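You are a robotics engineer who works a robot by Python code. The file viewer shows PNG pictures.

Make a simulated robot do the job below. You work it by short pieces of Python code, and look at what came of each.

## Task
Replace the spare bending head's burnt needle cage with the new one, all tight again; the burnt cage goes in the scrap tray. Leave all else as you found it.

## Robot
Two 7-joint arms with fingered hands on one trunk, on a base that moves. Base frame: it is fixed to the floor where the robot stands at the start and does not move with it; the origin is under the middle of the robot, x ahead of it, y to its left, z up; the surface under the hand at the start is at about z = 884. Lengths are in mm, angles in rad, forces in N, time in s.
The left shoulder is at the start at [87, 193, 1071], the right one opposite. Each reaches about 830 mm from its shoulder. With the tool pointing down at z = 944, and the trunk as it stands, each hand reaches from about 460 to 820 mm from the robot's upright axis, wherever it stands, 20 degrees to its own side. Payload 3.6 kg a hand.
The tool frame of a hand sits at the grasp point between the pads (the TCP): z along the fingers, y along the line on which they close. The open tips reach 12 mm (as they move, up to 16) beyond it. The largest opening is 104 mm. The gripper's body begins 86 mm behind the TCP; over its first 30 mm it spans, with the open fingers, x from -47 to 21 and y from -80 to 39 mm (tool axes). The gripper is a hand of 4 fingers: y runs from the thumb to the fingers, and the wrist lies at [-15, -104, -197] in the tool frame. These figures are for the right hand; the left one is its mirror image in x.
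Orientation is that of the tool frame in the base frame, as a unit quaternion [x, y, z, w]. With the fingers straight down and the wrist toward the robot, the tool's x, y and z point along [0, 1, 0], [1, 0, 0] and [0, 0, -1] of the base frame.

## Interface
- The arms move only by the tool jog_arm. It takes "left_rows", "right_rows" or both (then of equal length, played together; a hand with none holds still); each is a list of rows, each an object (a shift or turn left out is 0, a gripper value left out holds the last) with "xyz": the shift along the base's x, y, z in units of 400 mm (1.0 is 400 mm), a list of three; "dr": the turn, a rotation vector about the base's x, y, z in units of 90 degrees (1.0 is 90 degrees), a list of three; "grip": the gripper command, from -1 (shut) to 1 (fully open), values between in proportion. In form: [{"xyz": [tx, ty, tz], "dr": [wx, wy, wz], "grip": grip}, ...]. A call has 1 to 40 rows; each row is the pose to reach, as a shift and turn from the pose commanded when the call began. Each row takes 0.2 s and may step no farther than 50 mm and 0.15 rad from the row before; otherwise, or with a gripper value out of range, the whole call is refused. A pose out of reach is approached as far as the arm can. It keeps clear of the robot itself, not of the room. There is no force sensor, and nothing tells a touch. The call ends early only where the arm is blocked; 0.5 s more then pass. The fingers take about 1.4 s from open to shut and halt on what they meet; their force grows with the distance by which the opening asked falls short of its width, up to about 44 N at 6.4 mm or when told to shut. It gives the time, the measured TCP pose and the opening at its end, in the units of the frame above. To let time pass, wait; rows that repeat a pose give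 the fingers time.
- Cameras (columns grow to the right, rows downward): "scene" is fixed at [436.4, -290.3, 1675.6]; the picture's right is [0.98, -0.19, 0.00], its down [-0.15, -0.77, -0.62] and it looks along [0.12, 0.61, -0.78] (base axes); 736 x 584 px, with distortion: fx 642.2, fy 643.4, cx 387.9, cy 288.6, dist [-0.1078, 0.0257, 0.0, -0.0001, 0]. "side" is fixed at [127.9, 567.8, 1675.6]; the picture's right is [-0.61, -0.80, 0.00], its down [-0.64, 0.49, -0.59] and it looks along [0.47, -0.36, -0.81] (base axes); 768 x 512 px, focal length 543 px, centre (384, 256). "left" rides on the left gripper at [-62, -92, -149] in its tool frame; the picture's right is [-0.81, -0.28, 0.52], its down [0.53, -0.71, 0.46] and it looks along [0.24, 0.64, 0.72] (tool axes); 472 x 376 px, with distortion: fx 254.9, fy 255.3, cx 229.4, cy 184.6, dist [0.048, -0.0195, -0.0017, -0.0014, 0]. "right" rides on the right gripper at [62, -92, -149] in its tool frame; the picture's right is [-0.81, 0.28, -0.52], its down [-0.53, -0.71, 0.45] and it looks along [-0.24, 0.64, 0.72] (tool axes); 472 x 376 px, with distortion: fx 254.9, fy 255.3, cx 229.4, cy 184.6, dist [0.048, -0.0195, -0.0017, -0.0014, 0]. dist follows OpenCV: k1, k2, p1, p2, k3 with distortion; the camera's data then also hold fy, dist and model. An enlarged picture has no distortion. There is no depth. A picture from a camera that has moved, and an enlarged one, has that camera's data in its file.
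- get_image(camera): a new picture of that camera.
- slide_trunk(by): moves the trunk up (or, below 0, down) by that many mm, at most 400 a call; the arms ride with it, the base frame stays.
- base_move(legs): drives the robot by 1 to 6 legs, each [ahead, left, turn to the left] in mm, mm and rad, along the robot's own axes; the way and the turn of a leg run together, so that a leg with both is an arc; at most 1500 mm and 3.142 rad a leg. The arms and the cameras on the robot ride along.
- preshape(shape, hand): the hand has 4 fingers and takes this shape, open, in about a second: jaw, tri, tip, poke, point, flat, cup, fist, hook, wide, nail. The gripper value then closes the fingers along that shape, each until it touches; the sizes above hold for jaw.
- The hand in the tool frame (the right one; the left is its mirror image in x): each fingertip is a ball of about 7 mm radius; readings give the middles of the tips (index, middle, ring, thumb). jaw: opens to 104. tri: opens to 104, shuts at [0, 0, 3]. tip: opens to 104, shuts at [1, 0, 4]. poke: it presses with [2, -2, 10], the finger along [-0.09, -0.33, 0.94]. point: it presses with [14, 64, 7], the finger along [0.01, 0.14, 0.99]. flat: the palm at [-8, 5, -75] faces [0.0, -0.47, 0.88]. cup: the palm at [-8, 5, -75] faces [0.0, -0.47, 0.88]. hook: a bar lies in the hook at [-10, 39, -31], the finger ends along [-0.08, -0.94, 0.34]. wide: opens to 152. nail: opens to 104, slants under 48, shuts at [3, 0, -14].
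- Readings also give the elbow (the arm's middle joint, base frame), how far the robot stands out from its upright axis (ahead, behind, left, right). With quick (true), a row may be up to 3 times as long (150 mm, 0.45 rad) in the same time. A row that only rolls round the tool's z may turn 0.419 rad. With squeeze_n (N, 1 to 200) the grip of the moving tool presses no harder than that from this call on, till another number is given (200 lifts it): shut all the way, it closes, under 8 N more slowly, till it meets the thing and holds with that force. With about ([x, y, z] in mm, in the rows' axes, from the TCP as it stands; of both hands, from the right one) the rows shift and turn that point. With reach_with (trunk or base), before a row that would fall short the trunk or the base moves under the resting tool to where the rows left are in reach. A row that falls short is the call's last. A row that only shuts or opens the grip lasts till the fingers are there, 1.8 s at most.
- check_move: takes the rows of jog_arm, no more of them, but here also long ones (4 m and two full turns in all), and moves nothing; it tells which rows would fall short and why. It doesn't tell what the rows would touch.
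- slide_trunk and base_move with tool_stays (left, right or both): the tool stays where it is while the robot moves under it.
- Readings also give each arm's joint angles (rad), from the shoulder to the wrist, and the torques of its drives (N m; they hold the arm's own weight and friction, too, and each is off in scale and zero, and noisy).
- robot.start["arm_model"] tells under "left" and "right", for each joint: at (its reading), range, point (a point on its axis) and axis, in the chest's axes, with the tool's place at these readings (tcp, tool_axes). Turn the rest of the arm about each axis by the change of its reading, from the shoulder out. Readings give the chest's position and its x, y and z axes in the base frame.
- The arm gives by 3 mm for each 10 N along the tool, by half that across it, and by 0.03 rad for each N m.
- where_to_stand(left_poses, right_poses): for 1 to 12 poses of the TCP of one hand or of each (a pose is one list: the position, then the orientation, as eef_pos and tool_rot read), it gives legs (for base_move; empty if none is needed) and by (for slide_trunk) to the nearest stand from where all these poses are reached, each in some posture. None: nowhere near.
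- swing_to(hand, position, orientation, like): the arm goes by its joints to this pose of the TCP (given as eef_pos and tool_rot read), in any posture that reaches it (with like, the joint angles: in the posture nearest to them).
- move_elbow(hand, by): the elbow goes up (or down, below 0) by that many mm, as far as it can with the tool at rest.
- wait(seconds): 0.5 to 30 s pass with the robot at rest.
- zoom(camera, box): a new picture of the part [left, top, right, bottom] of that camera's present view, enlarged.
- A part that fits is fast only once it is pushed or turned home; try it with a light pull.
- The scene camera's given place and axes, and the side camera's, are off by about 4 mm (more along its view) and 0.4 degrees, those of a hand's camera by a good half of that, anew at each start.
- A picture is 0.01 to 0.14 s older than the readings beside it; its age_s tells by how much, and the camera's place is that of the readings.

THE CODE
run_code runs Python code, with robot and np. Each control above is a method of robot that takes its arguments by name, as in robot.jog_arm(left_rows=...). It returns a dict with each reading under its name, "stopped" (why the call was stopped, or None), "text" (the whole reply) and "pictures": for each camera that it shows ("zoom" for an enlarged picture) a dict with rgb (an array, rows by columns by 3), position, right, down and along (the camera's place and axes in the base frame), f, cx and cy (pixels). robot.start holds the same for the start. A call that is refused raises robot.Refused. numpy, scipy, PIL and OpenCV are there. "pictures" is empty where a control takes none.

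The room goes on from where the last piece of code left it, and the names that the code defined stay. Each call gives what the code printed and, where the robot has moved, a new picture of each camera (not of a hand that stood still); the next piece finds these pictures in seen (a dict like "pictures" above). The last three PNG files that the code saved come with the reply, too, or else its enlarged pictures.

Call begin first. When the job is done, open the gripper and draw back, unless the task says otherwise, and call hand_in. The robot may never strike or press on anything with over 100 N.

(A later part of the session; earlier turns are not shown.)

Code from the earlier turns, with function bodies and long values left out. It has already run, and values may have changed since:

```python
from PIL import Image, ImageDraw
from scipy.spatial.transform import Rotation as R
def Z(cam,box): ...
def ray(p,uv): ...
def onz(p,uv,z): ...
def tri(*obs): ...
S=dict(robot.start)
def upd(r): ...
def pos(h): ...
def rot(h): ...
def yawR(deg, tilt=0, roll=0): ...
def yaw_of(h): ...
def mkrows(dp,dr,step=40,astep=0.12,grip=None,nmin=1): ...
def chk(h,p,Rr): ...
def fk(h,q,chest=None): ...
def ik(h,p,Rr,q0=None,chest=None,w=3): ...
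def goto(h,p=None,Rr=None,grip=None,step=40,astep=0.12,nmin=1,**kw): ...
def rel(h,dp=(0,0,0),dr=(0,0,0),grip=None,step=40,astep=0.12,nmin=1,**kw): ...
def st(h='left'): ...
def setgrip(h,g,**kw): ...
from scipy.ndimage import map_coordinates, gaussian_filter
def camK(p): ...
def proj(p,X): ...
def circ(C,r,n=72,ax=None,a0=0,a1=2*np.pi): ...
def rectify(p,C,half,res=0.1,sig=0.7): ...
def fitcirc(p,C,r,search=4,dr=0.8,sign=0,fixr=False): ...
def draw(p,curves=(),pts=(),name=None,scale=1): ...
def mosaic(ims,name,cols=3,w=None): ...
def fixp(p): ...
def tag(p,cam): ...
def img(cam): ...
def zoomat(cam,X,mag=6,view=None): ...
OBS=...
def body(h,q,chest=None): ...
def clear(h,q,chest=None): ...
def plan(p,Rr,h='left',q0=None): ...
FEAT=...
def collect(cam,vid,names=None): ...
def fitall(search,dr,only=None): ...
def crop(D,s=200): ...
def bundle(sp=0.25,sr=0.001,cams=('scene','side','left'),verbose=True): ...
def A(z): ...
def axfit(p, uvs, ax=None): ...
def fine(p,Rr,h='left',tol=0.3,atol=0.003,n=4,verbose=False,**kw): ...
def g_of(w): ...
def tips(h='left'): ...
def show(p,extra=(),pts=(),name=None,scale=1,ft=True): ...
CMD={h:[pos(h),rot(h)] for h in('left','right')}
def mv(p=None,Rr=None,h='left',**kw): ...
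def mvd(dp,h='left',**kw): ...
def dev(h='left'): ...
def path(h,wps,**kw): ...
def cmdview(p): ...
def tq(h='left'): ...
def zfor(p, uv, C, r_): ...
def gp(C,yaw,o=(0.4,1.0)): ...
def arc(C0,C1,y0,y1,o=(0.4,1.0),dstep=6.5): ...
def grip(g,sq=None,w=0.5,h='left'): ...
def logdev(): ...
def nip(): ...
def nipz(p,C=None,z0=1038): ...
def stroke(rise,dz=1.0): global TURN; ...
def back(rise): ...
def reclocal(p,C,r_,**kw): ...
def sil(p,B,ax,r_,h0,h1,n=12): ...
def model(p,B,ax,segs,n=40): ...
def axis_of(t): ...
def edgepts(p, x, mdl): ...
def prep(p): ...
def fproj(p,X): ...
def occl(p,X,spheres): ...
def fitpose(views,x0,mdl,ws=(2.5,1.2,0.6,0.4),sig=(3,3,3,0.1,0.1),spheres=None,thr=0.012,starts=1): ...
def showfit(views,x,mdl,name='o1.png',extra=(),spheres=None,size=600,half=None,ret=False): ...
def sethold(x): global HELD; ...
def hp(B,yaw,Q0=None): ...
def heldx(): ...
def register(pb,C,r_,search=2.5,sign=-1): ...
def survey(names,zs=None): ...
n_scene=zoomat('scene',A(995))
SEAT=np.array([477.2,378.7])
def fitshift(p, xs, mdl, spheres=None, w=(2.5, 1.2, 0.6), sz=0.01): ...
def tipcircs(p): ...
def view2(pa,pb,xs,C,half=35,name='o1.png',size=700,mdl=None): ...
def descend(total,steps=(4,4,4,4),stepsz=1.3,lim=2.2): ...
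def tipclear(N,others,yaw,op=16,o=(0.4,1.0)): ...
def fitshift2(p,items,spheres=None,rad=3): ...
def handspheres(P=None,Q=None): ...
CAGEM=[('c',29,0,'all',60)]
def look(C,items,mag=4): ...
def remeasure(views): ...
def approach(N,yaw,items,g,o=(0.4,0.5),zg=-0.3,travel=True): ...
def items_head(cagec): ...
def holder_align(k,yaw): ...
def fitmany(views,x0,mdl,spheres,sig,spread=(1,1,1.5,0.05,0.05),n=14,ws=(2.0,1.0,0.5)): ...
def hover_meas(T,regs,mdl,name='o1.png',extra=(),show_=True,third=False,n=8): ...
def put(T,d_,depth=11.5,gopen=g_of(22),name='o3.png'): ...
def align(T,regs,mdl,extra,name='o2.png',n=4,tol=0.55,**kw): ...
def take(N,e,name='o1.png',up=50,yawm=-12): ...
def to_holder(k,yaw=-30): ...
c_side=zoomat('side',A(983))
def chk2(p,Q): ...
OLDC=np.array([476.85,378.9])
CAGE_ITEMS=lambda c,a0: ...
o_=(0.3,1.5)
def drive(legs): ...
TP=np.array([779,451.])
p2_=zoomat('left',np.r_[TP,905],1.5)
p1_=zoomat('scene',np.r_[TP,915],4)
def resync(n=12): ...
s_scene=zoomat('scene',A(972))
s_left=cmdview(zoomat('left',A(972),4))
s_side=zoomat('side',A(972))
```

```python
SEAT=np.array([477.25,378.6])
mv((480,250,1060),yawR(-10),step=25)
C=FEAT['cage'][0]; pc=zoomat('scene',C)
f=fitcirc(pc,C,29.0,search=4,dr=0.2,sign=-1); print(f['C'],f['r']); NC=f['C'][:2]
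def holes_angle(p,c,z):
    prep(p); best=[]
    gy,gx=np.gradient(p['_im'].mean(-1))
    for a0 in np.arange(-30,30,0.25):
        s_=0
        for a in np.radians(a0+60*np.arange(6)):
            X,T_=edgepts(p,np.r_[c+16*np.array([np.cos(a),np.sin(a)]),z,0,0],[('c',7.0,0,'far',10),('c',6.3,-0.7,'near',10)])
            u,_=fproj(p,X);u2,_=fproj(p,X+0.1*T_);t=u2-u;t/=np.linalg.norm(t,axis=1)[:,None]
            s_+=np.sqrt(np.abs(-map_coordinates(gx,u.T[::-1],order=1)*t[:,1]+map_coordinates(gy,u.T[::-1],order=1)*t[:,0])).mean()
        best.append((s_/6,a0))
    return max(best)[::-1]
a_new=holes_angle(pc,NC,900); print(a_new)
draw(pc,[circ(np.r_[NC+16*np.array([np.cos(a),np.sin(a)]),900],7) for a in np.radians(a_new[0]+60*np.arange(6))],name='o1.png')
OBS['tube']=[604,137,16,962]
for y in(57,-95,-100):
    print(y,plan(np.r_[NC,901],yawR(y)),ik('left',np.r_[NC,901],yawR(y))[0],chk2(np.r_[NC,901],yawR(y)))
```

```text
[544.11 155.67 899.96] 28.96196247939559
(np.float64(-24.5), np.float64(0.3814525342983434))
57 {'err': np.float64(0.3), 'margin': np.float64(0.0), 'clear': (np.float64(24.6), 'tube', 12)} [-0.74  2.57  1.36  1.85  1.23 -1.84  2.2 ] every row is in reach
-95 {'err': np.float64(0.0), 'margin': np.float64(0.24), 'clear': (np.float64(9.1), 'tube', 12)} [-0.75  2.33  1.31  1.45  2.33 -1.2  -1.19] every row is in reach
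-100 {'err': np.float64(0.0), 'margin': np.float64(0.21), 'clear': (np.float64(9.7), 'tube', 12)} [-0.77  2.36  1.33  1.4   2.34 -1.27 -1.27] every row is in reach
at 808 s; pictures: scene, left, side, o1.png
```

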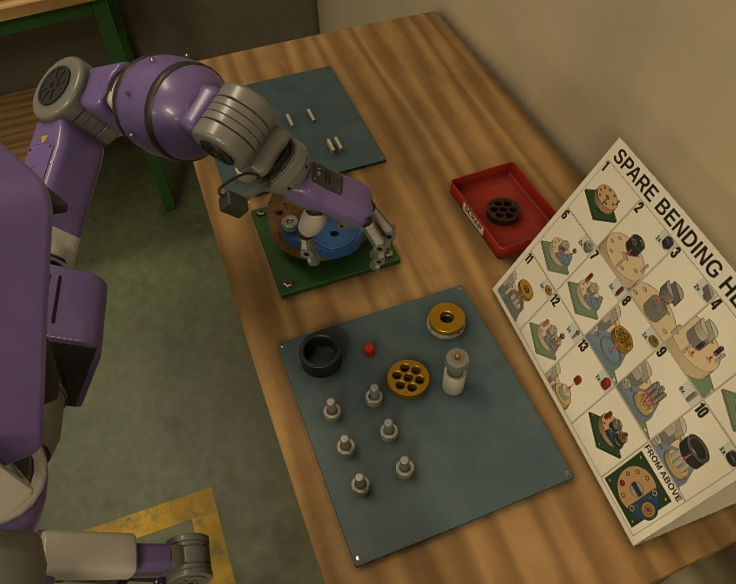

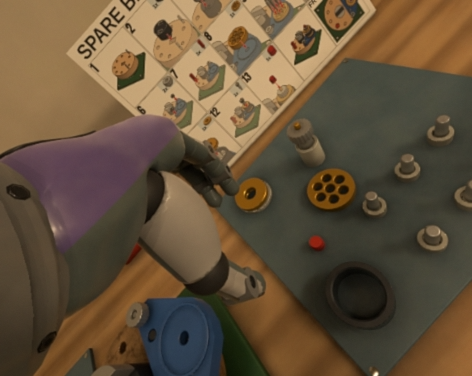

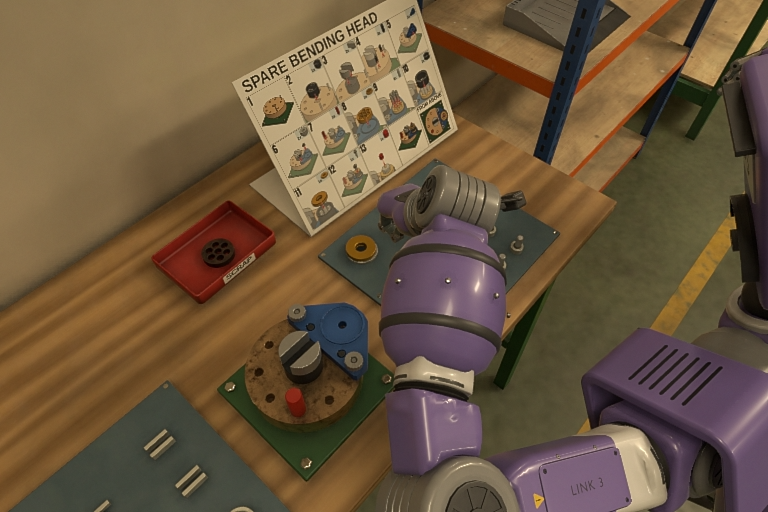

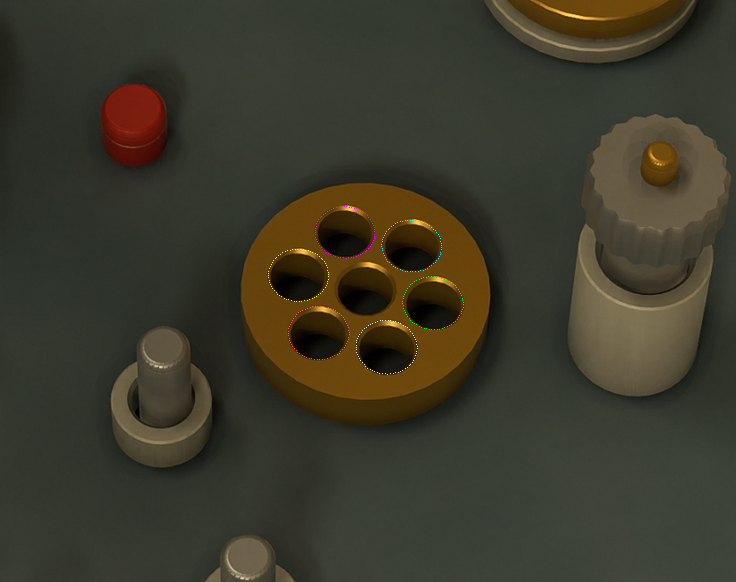

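```python
grip(g_of(70),8)
N=np.r_[NC,900]; YW=56
def CAGE_ITEMS(c,a0,z=983): return [(np.r_[c,z,0,0],CAGEM)]+[(np.r_[c+16*np.array([np.cos(a),np.sin(a)]),z,0,0],[('c',7.0,0,'far',10),('c',6.3,-0.7,'near',10)]) for a in np.radians(a0+60*np.arange(6))]
items=CAGE_ITEMS(NC,-24.5,900)
path('left',[gp(np.r_[NC+[-20,30],1030],20,o_)+(25,),gp(np.r_[NC,990],YW,o_)+(15,)]); st(); print(dev())
mv(*gp(N+[0,0,50],YW,o_),step=8); mv(*gp(N+[0,0,40],YW,o_),step=3); st()
pa,pb,e=look(N,items,3)
view2(pa,pb,[np.r_[N,0,0]],N+[0,0,15],half=70,mdl=CAGEM)
```

```text
grip 69.1 [ -9.   40.9   3.8   9.   41.7   4.1   0.1 -43.1   3.4] dev [-0.4   0.9  -0.2   3.86 -4.6   0.38]
left t 812.0 pos [543.4 156.5 990.2] yaw 56.0 zax [0.004, -0.007, -1.0] w 69.5 q [-0.68  2.56  1.57  1.8   1.28 -2.01  2.06]
[-0.12  2.24  0.2  -7.5  -3.99  0.53]
left t 814.8 pos [543.9 154.3 939.9] yaw 55.9 zax [0.004, 0.001, -1.0] w 69.5 q [-0.68  2.56  1.43  1.85  1.27 -1.9   2.14]
hand off its command by [-1.75  1.3 ] 0.358 174 dev [ 0.28 -0.16 -0.1 ]
at 815 s; pictures: scene, left, side, o1.png
```

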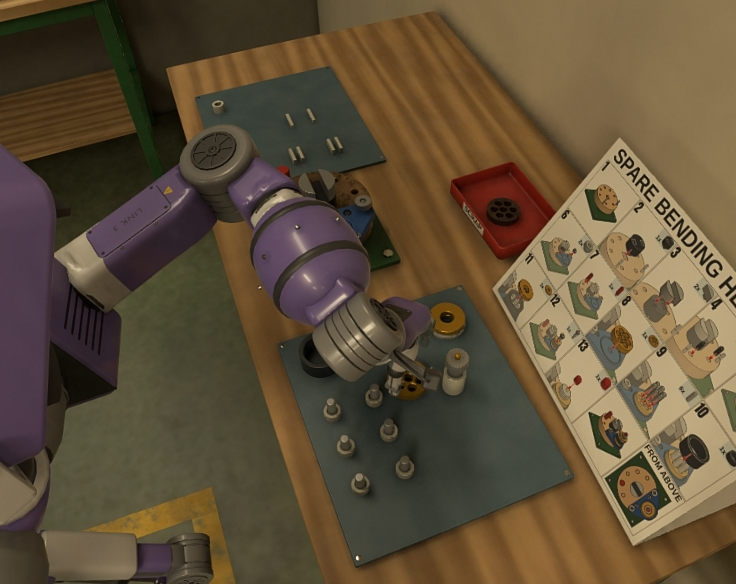

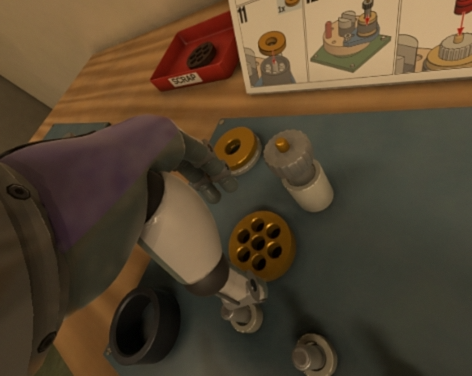

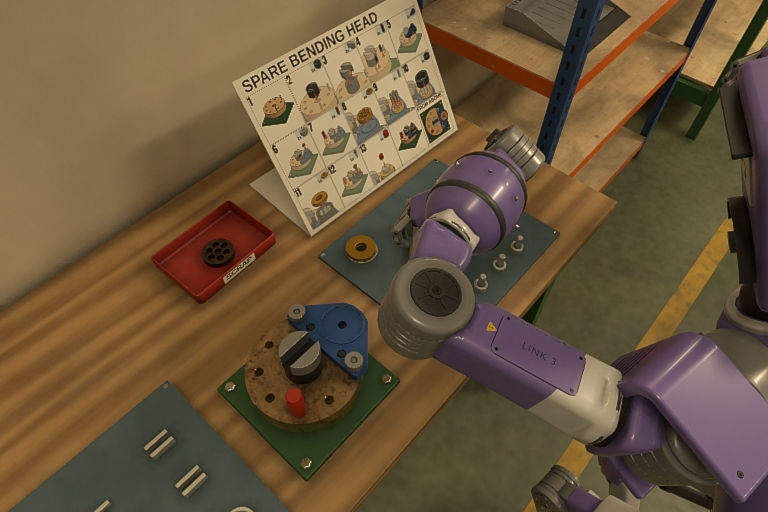

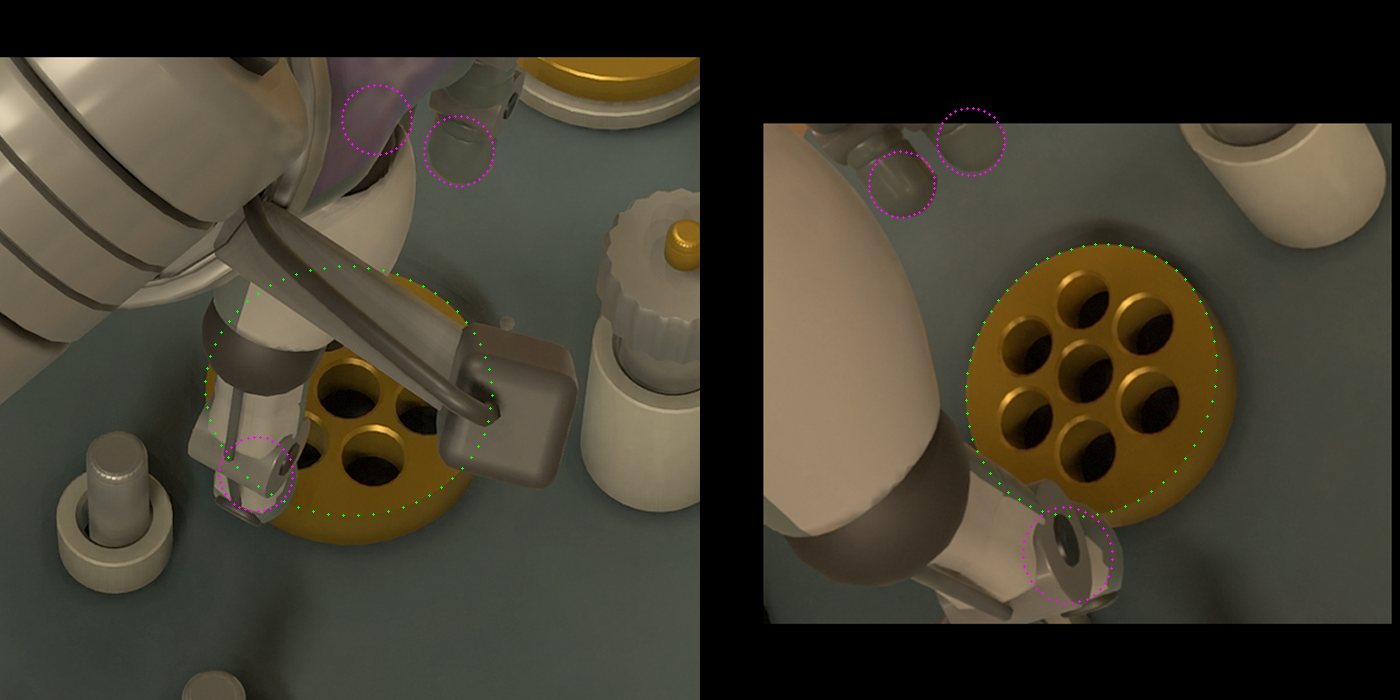

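```python
mv(*gp(N+[0,0,15]-e,YW,o_),step=4)
pa,pb,e=look(N,items,3)
mv(*gp(N+[0,0,5]-e,YW,o_),step=2.5); mv(*gp(N+[0,0,0.9]-e,YW,o_),step=1.5); print(dev(),tips()[[0,1,3]].ravel())
pa,pb,e2=look(N,items,3)
grip(-1,10,w=0.7)
mvd((0,0,8),step=2); print(dev(),tips()[[0,1,3]].ravel())
p1_=zoomat('left',N,2.5)
mvd((0,0,35),step=6); mvd((0,0,50),step=12)
p2_=zoomat('left',N+[0,0,93],2.5)
mosaic([p1_['rgb'],p2_['rgb']],'o1.png',2)
```

```text
hand off its command by [-1.25  0.75] 0.342 168 dev [ 0.53 -0.36  1.  ]
[-0.37 -1.51 -0.1   2.07 -6.91 -1.38] [ -9.   40.9   3.8   9.   41.7   4.1   0.1 -43.1   3.4]
hand off its command by [-1.2  0.3] 0.332 161 dev [-0.07 -1.11  0.2 ]
grip 51.1 [ -9.2  32.9   3.5   8.5  32.7   4.3  -0.2 -33.1   3.4] dev [-0.07 -1.11  0.2   0.16 -6.32 -3.29]
[ 1.03 -1.41  1.4   0.74 -4.41 -1.38] [ -9.2  32.9   3.5   8.5  32.7   4.3  -0.2 -33.1   3.4]
t: 826.8
left_eef_pos: [544.9, 154.6, 972.6]
left_tool_rot: [0.293, 0.956, 0.0, 0.0]
left_width: 51.0
left_shape: tri
left_fingertips: [[-9.2, 32.9, 3.5], [9.0, 33.7, 4.0], [24.8, -4.5, -65.7], [-0.2, -33.1, 3.4]]
left_joint angles: [-0.716, 2.562, 1.569, 1.812, 1.251, -2.012, 2.066]
left_joint torques: [15.08, 1.48, 8.0, -1.06, -0.73, -0.42, -0.01]
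left_elbow: [356.6, 341.0, 1139.8]
left hand out of reach, approached as far as the arm can: row 4 (row 4: joint 2, 6 at its end (1 is at the shoulder); short by 11.0 mm and 0.0 rad)
right_eef_pos: [338.6, -380.7, 1090.3]
right_tool_rot: [0.707, 0.
at 827 s; pictures: scene, left, side, o1.png
```

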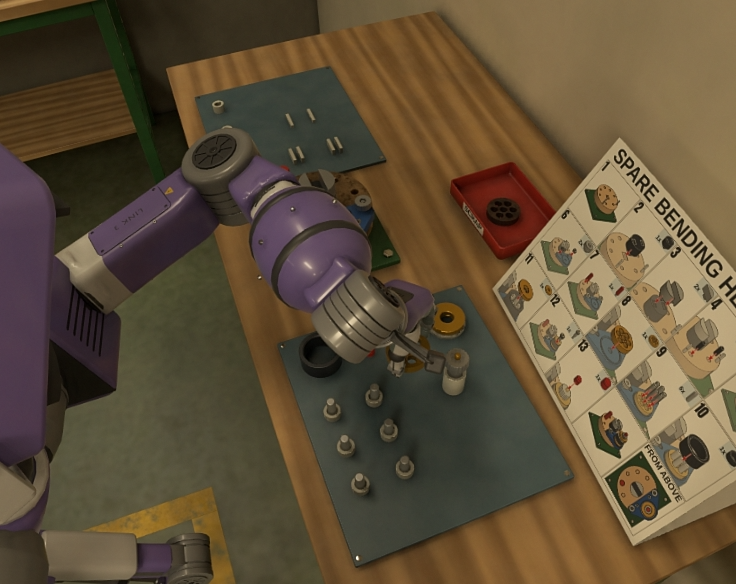

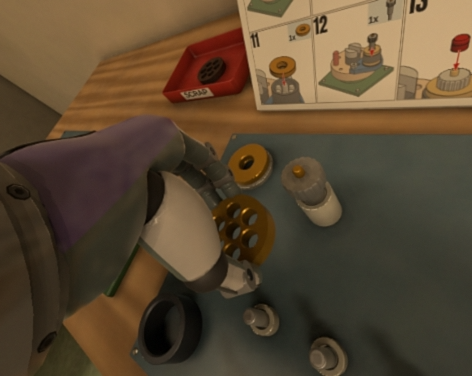

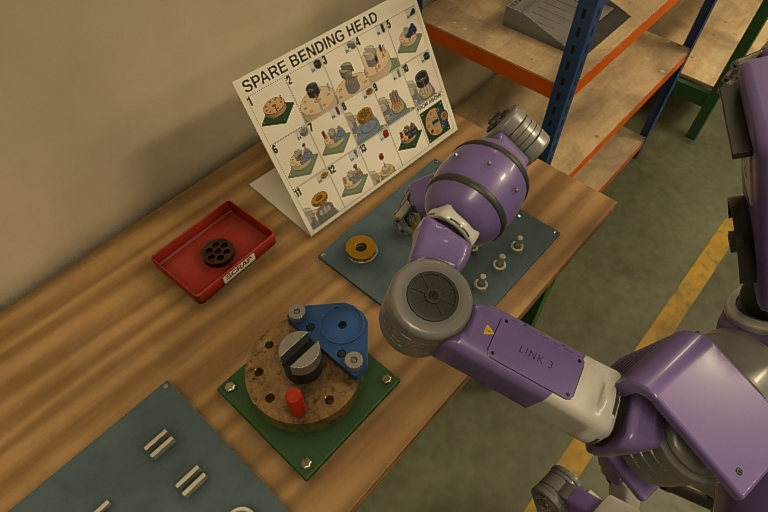

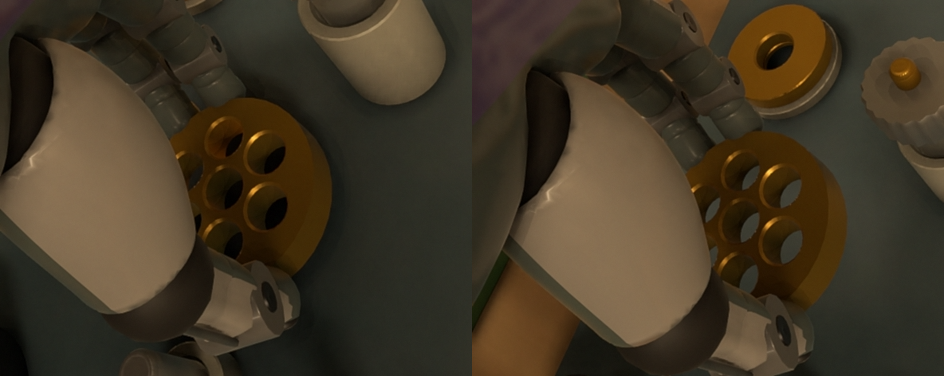

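```python
path('left',[(np.array([525,190,980.]),yawR(40),10),(np.array([510,225,1040.]),yawR(10),15),(np.r_[SEAT,1050],yawR(1.5),20)]); st(); print(dev())
resync(12)
mv(np.r_[SEAT,1030],yawR(1.5),step=5); upd(robot.wait(seconds=0.5))
CAGEH=[('c',29,0,'all',50),('c',29,-11.8,'near',20),('c',6.9,0,'far',10),('c',6.2,-0.7,'near',10)]
P,Q=CMD['left']; x0=np.r_[P+Q.apply([0.3,1.5,1]),0,0]
pa=zoomat('scene',x0[:3]); pb=cmdview(zoomat('left',x0[:3],3)); hs=handspheres()
_,x,q=fitmany([pa,pb],x0,CAGEH,hs,(1.5,1.5,1.5,0.05,0.05),n=6)[0]; print(x-x0,np.round(x[3:],3).tolist(),q,holes_angle(pa,x[:2],x[2]))
showfit([pa,pb],x,CAGEH,spheres=hs,size=700); sethold(x)
```

```text
left t 830.8 pos [ 475.   378.5 1049.7] yaw 1.8 zax [0.0, -0.006, -1.0] w 51.4 q [-0.33  1.69  1.47  1.93  1.52 -1.48  0.51]
[-2.25 -0.1  -0.3  -5.66 -0.07  4.93]
resync [-1.03  0.97  0.23] [-0.92 -1.9  -4.22] [0.69 0.6  0.43]
[-1.74 -0.08  0.58  0.    0.03] [0.001, 0.032] [(70, 84), (46, 65)] (np.float64(-19.25), np.float64(0.2897050021963163))
held at [ 0.26 -0.24  0.42] axis [0.032, 0.002, -1.0]
at 839 s; pictures: scene, left, side, o1.png
```

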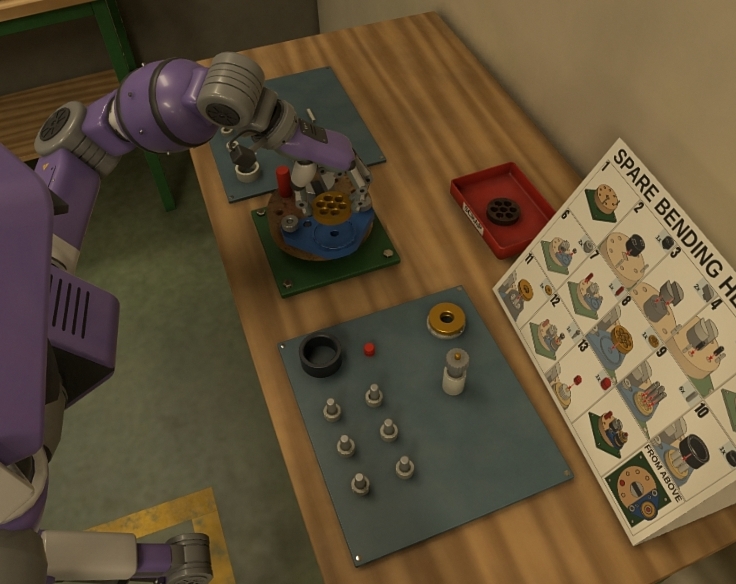

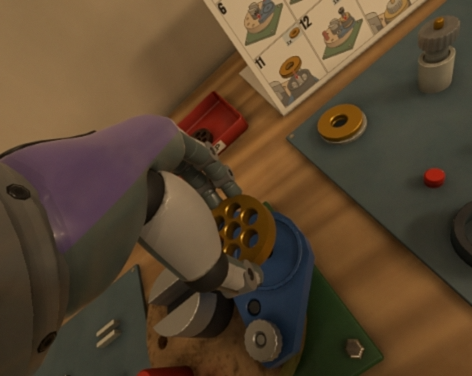

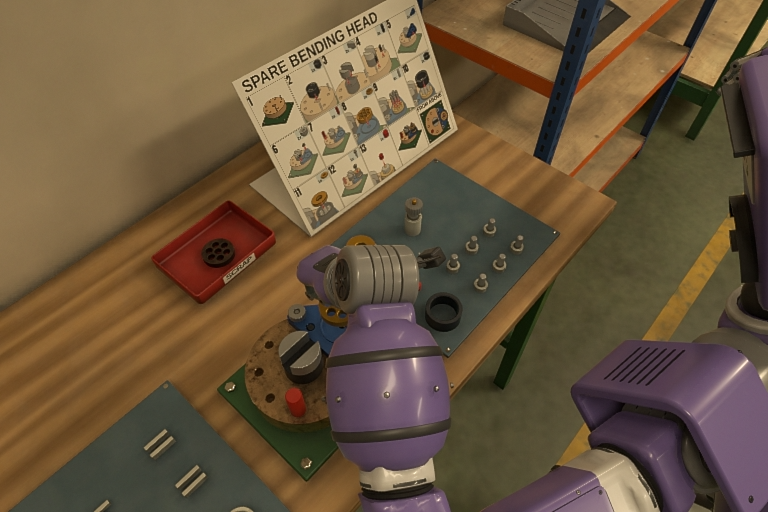

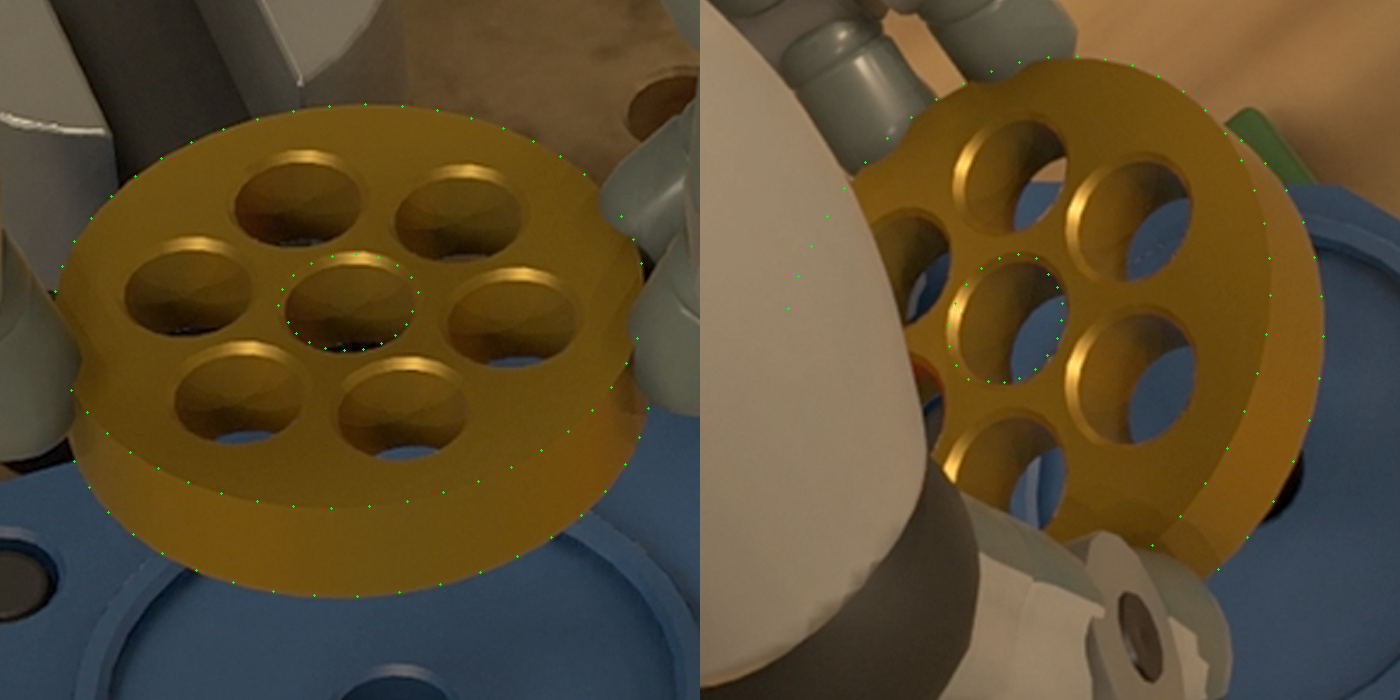

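```python
SEATI=[(np.r_[SEAT,972.8,0,0],[('c',32.8,0,'all',70),('c',30.4,0,'all',70)])]
DOW=[]
def meas_held(T,items,mdl,occ_r,occ_h,name='o1.png',mag=2.7,extra=(),n=5,third=False,sig=(1,1,1.2,0.03,0.03),dz=-8):
    upd(robot.wait(seconds=0.5))
    x0=heldx(); C=x0[:3]+[0,0,dz]
    pa=zoomat('scene',C); pb=cmdview(zoomat('left',C,mag)); hs=handspheres()
    # the held part hides what is behind it
    occ=[(x0[:3]+[occ_r*np.cos(a),occ_r*np.sin(a),-h_],4.5) for a in np.linspace(0,2*np.pi,40,endpoint=False) for h_ in occ_h]+[(x0[:3]-[0,0,np.mean(occ_h)],occ_r*0.8)]
    sh,s_,n_=fitshift2(pb,items,hs+occ); pb['position']=pb['position']-sh
    vs=[pa,pb]+([zoomat('side',C)] if third else []); hs=[(c-sh,r_) for c,r_ in hs]
    _,x,q=fitmany(vs,np.r_[x0[:3]-sh,x0[3:]],mdl,hs,sig,spread=(.7,.7,1,.015,.015),n=n)[0]
    print('hand off',-sh[:2],round(s_,2),n_,'fit',q,'top-target',x[:3]-T,'tilt',np.round(x[3:],3).tolist(),'vs held',x[:3]+sh-x0[:3])
    showfit(vs,x,mdl,spheres=hs,size=650,extra=extra,name=name)
    return x,x[:3]-T
T=np.r_[SEAT,983]
mv(*hp(T+[0,0,14],1.5),step=5,astep=0.02); mv(*hp(T+[0,0,6.5],1.5),step=2)
x,d_=meas_held(T,SEATI,CAGEH,25.5,(3,9),extra=[circ(np.r_[SEAT,972.8],32.8)])
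```

```text
hand off [-1.15  0.1 ] 0.4 48 fit [(74, 84), (23, 65)] top-target [-0.16  0.29  6.38] tilt [-0.002, -0.004] vs held [ 0.99  0.19 -0.12]
at 843 s; pictures: scene, left, side, o1.png
```

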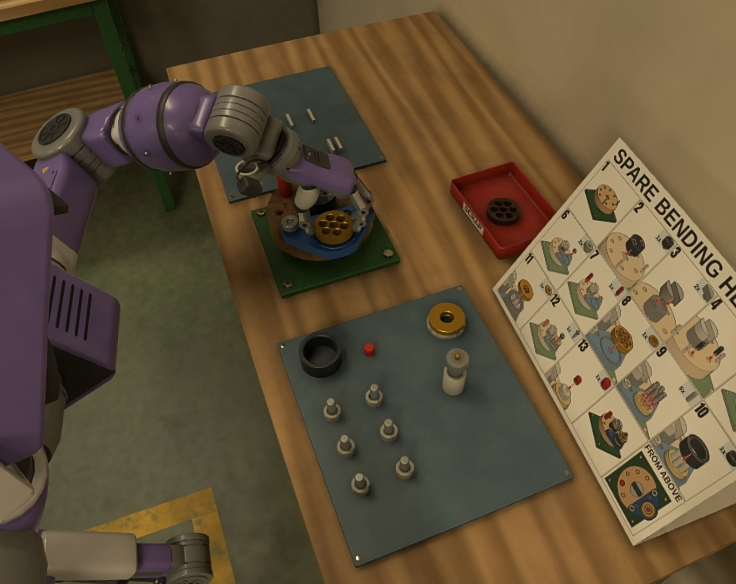

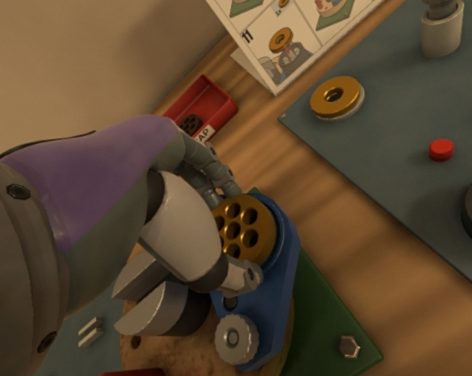

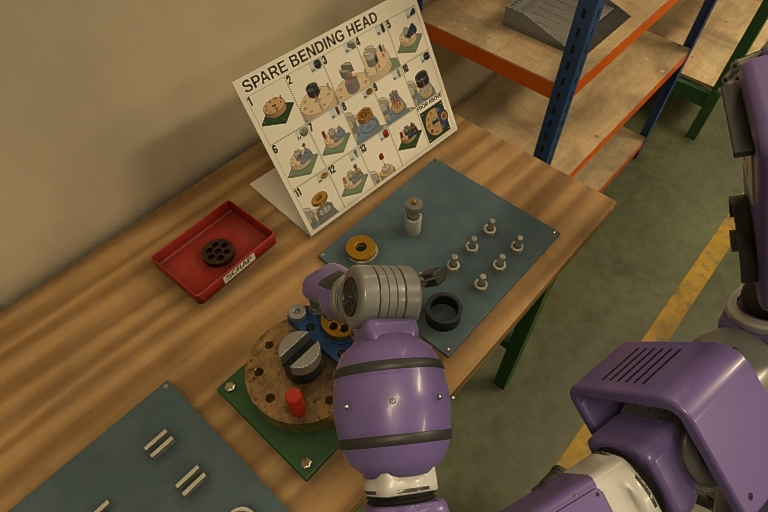

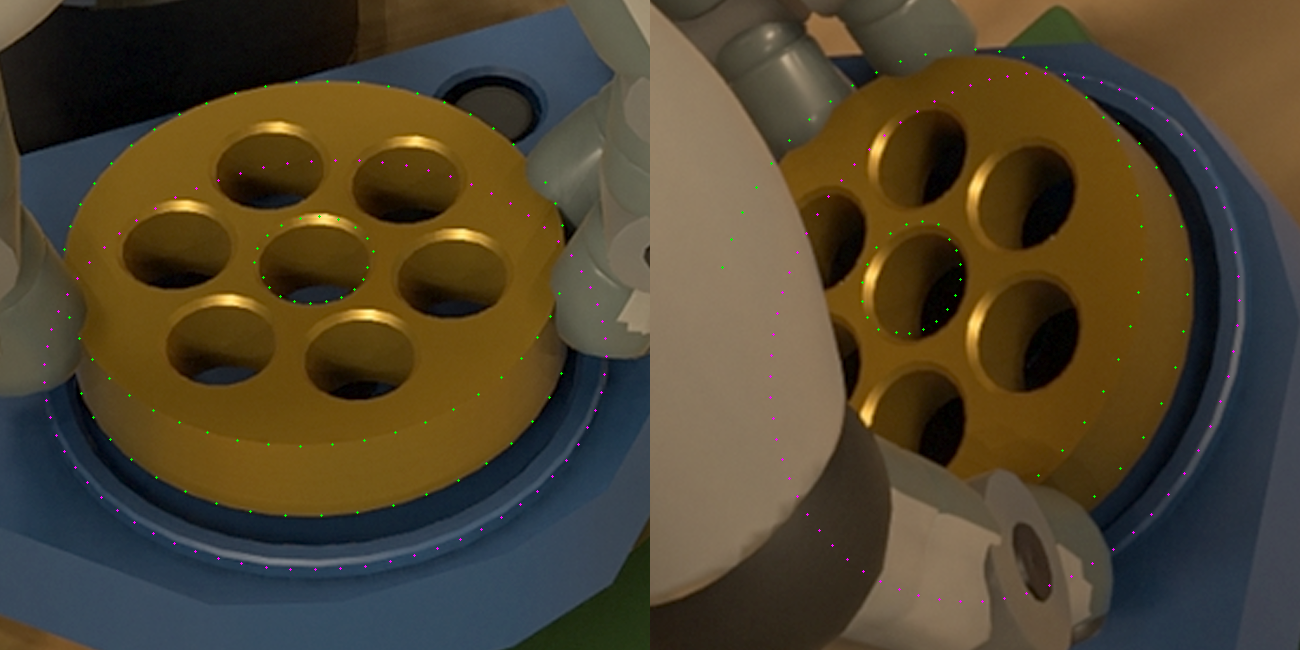

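```python
mvd((0.1,-0.1,-4),step=1.3); print(dev(),tips()[[0,1,3]].ravel())
mvd((0,0,-3),step=1); print(dev(),tips()[[0,1,3]].ravel()); upd(robot.wait(seconds=0.5))
pa=zoomat('scene',T); ps=zoomat('side',T)
print(reclocal(pa,T,29,search=2.5,dr=0.1,sign=0),reclocal(ps,T,29,search=2.5,dr=0.1,sign=0))
x,q=fitpose([pa,ps],np.r_[T,0,0],CAGEH,spheres=handspheres(),sig=(1,1,1,.02,.02),starts=3); print(x[:3]-T,x[3:],q)
showfit([pa,ps],x,CAGEH,size=650,extra=[circ(np.r_[SEAT,972.8],32.8)])
```

```text
[-0.7  -0.63  0.29 -0.47  1.97 -6.35] [ -9.2  32.9   3.5   9.3  33.8   3.9  -1.2 -33.5   2.7]
[ 0.4   0.37  3.79  1.04 -5.08 -6.46] [ -7.8  33.1   3.7   9.7  32.9   3.7  -1.1 -34.    2.6]
(array([477.1 , 381.78, 983.  ]), 28.76, 0.45) (array([478.12, 378.09, 983.  ]), 29.37, 0.45)
[-0.35  0.5   1.47] [ 0.   -0.03] [(78, 87), (47, 65)]
at 845 s; pictures: scene, left, side, o1.png
```

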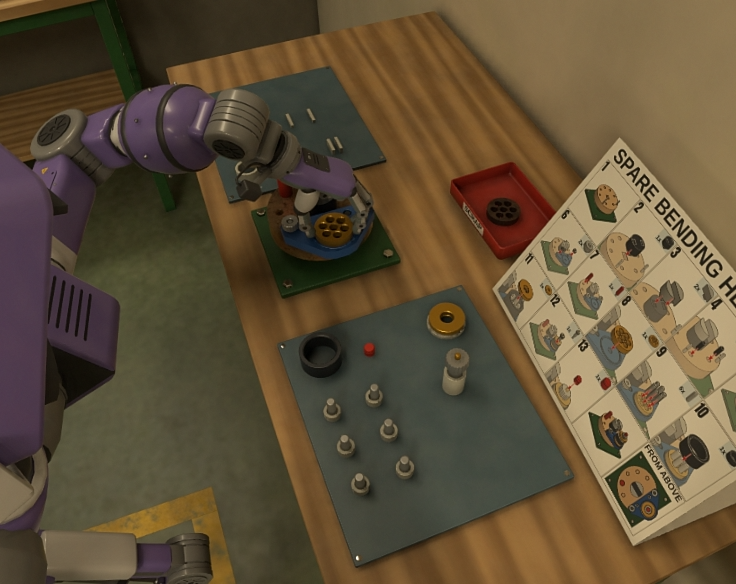

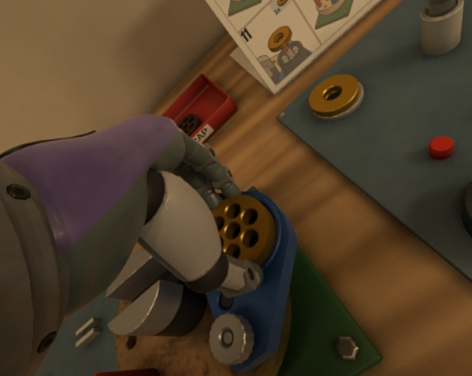

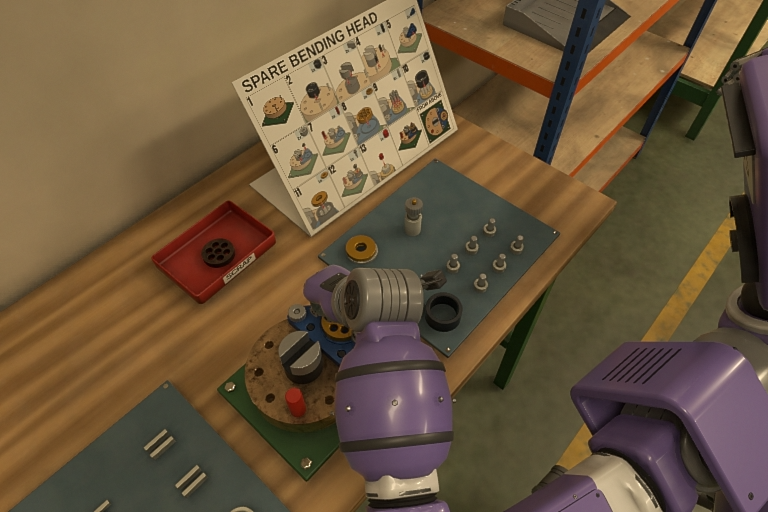

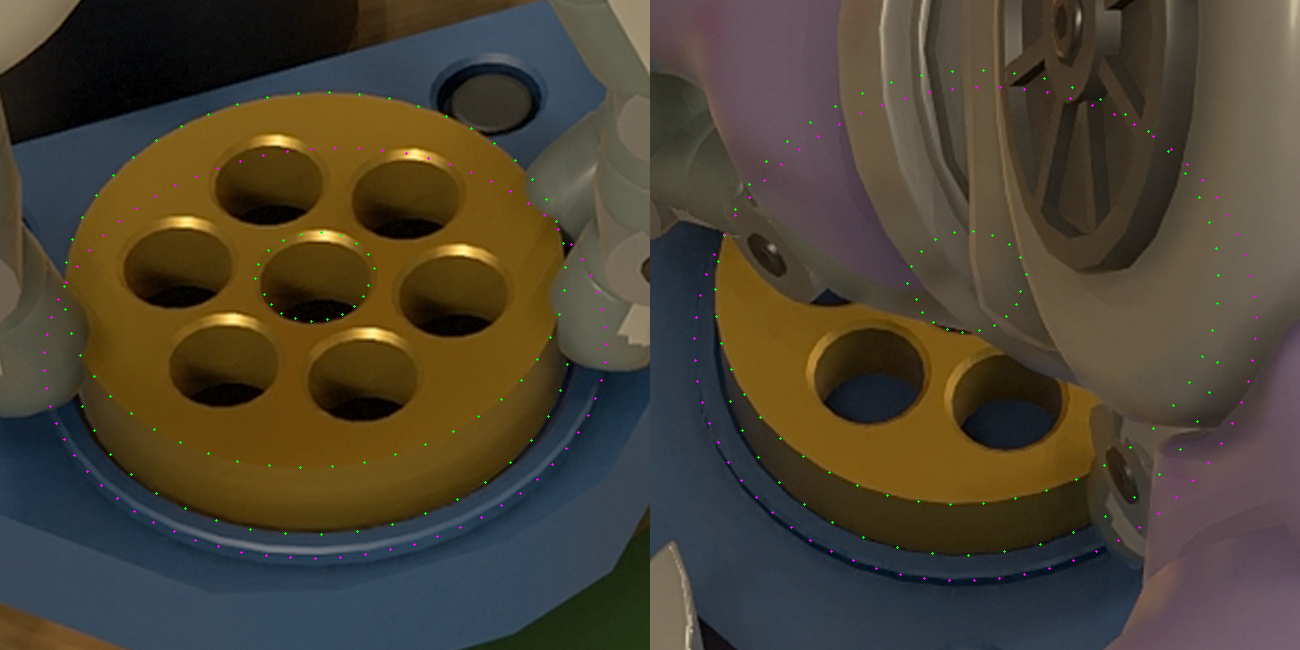

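```python
mvd((0,0,3.5),step=1.5); mvd((0.3,-1.1,0)); print(dev())
def cagefit(name='o1.png'):
    upd(robot.wait(seconds=0.5)); pa=zoomat('scene',T); ps=zoomat('side',T)
    x,q=fitpose([pa,ps],np.r_[T+[0,0,0.7],0,0],CAGEH,spheres=handspheres(),sig=(1,1,1.5,.02,.02),starts=4); print('cage',x[:3]-T,np.round(x[3:],3).tolist(),q,'dev',dev()[:3])
    showfit([pa,ps],x,CAGEH,size=650,extra=[circ(np.r_[SEAT,972.8],32.8)],name=name); return x
x=cagefit()
mvd((0,0,-2),step=1); x=cagefit()
mvd((0,0,-1.3),step=1); x=cagefit()
```

```text
[-0.2   0.27  1.59  0.96  0.53 -3.54]
cage [-0.27  0.38  3.15] [0.012, -0.006] [(73, 85), (40, 63)] dev [-0.1   0.17  1.49]
cage [ 0.2  -0.44  1.67] [0.002, -0.01] [(68, 84), (42, 64)] dev [ 0.8  -0.63  0.29]
cage [ 0.25 -0.47  1.58] [0.002, -0.013] [(61, 84), (42, 65)] dev [ 0.9  -0.63  1.49]
at 850 s; pictures: scene, side, o1.png
```

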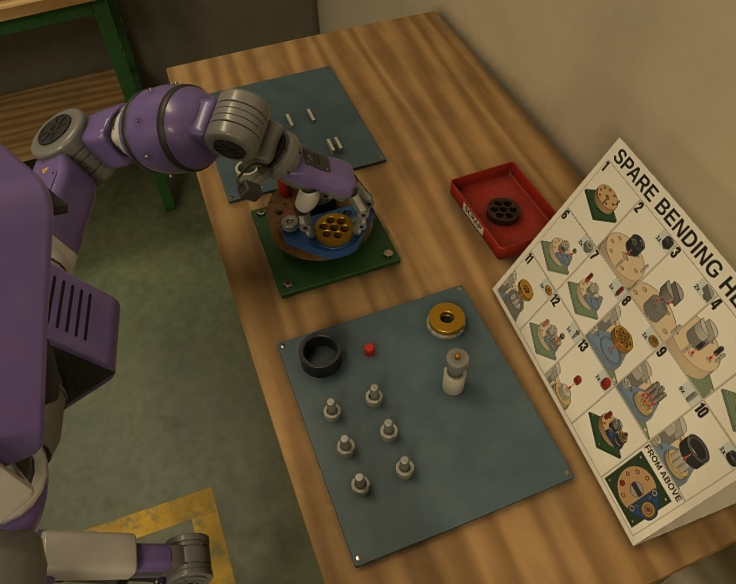

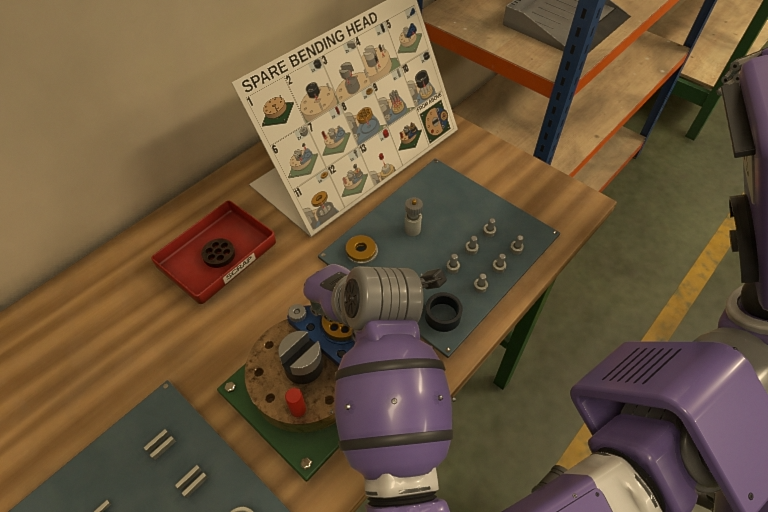

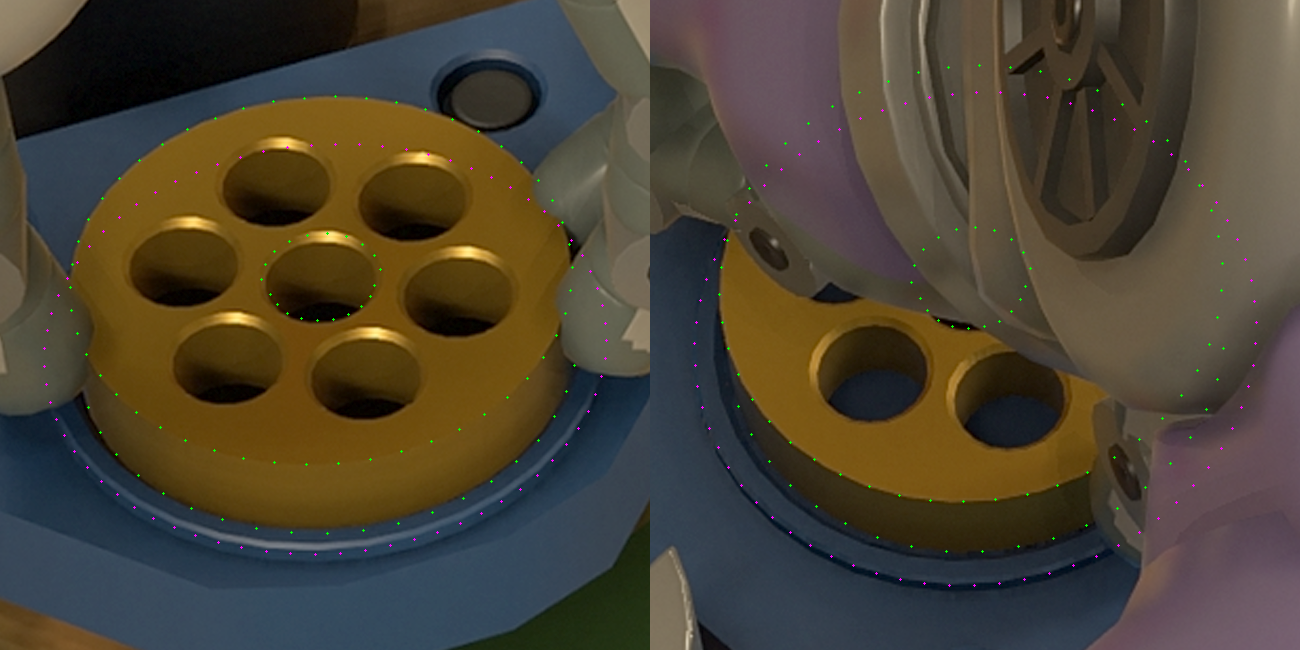

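```python
mvd((0,0,1.0),step=1)
grip(g_of(66))
mvd((0,0,25),step=4); mvd((0,0,50),step=15)
pa=zoomat('scene',T)
mv((500,230,1060),yawR(10),step=25)
ps=zoomat('side',T)
x,q=fitpose([pa,ps],np.r_[T+[0,0,0.3],0,0],CAGEH,sig=(1,1,1.5,.02,.02),starts=4); print('cage',x[:3]-T,np.round(x[3:],3).tolist(),q)
print(holes_angle(pa,x[:2],x[2]),holes_angle(ps,x[:2],x[2]))
showfit([pa,ps],x,CAGEH,size=650,extra=[circ(np.r_[SEAT,972.8],32.8)])
xo,q=fitpose([n_scene,c_side],np.r_[OLDC,983,0,0],CAGEH,sig=(1,1,1.5,.02,.02),starts=4); print('old cage',xo[:3]-T,np.round(xo[3:],3).tolist(),q)
```

```text
grip 66.0 [ -9.2  40.5   4.5   9.1  40.5   4.2  -0.5 -41.4   2.6] dev [ 2.4   0.17  1.59  0.96  0.58 -6.37]
cage [-0.27 -0.08  0.02] [0.002, 0.005] [(67, 90), (77, 90)]
(np.float64(-19.75), np.float64(0.40600377261850756)) (np.float64(-19.75), np.float64(0.3252996621777568))
old cage [-0.41  0.34 -0.05] [-0.001, -0.008] [(50, 90), (68, 90)]
at 857 s; pictures: scene, left, side, o1.png
```

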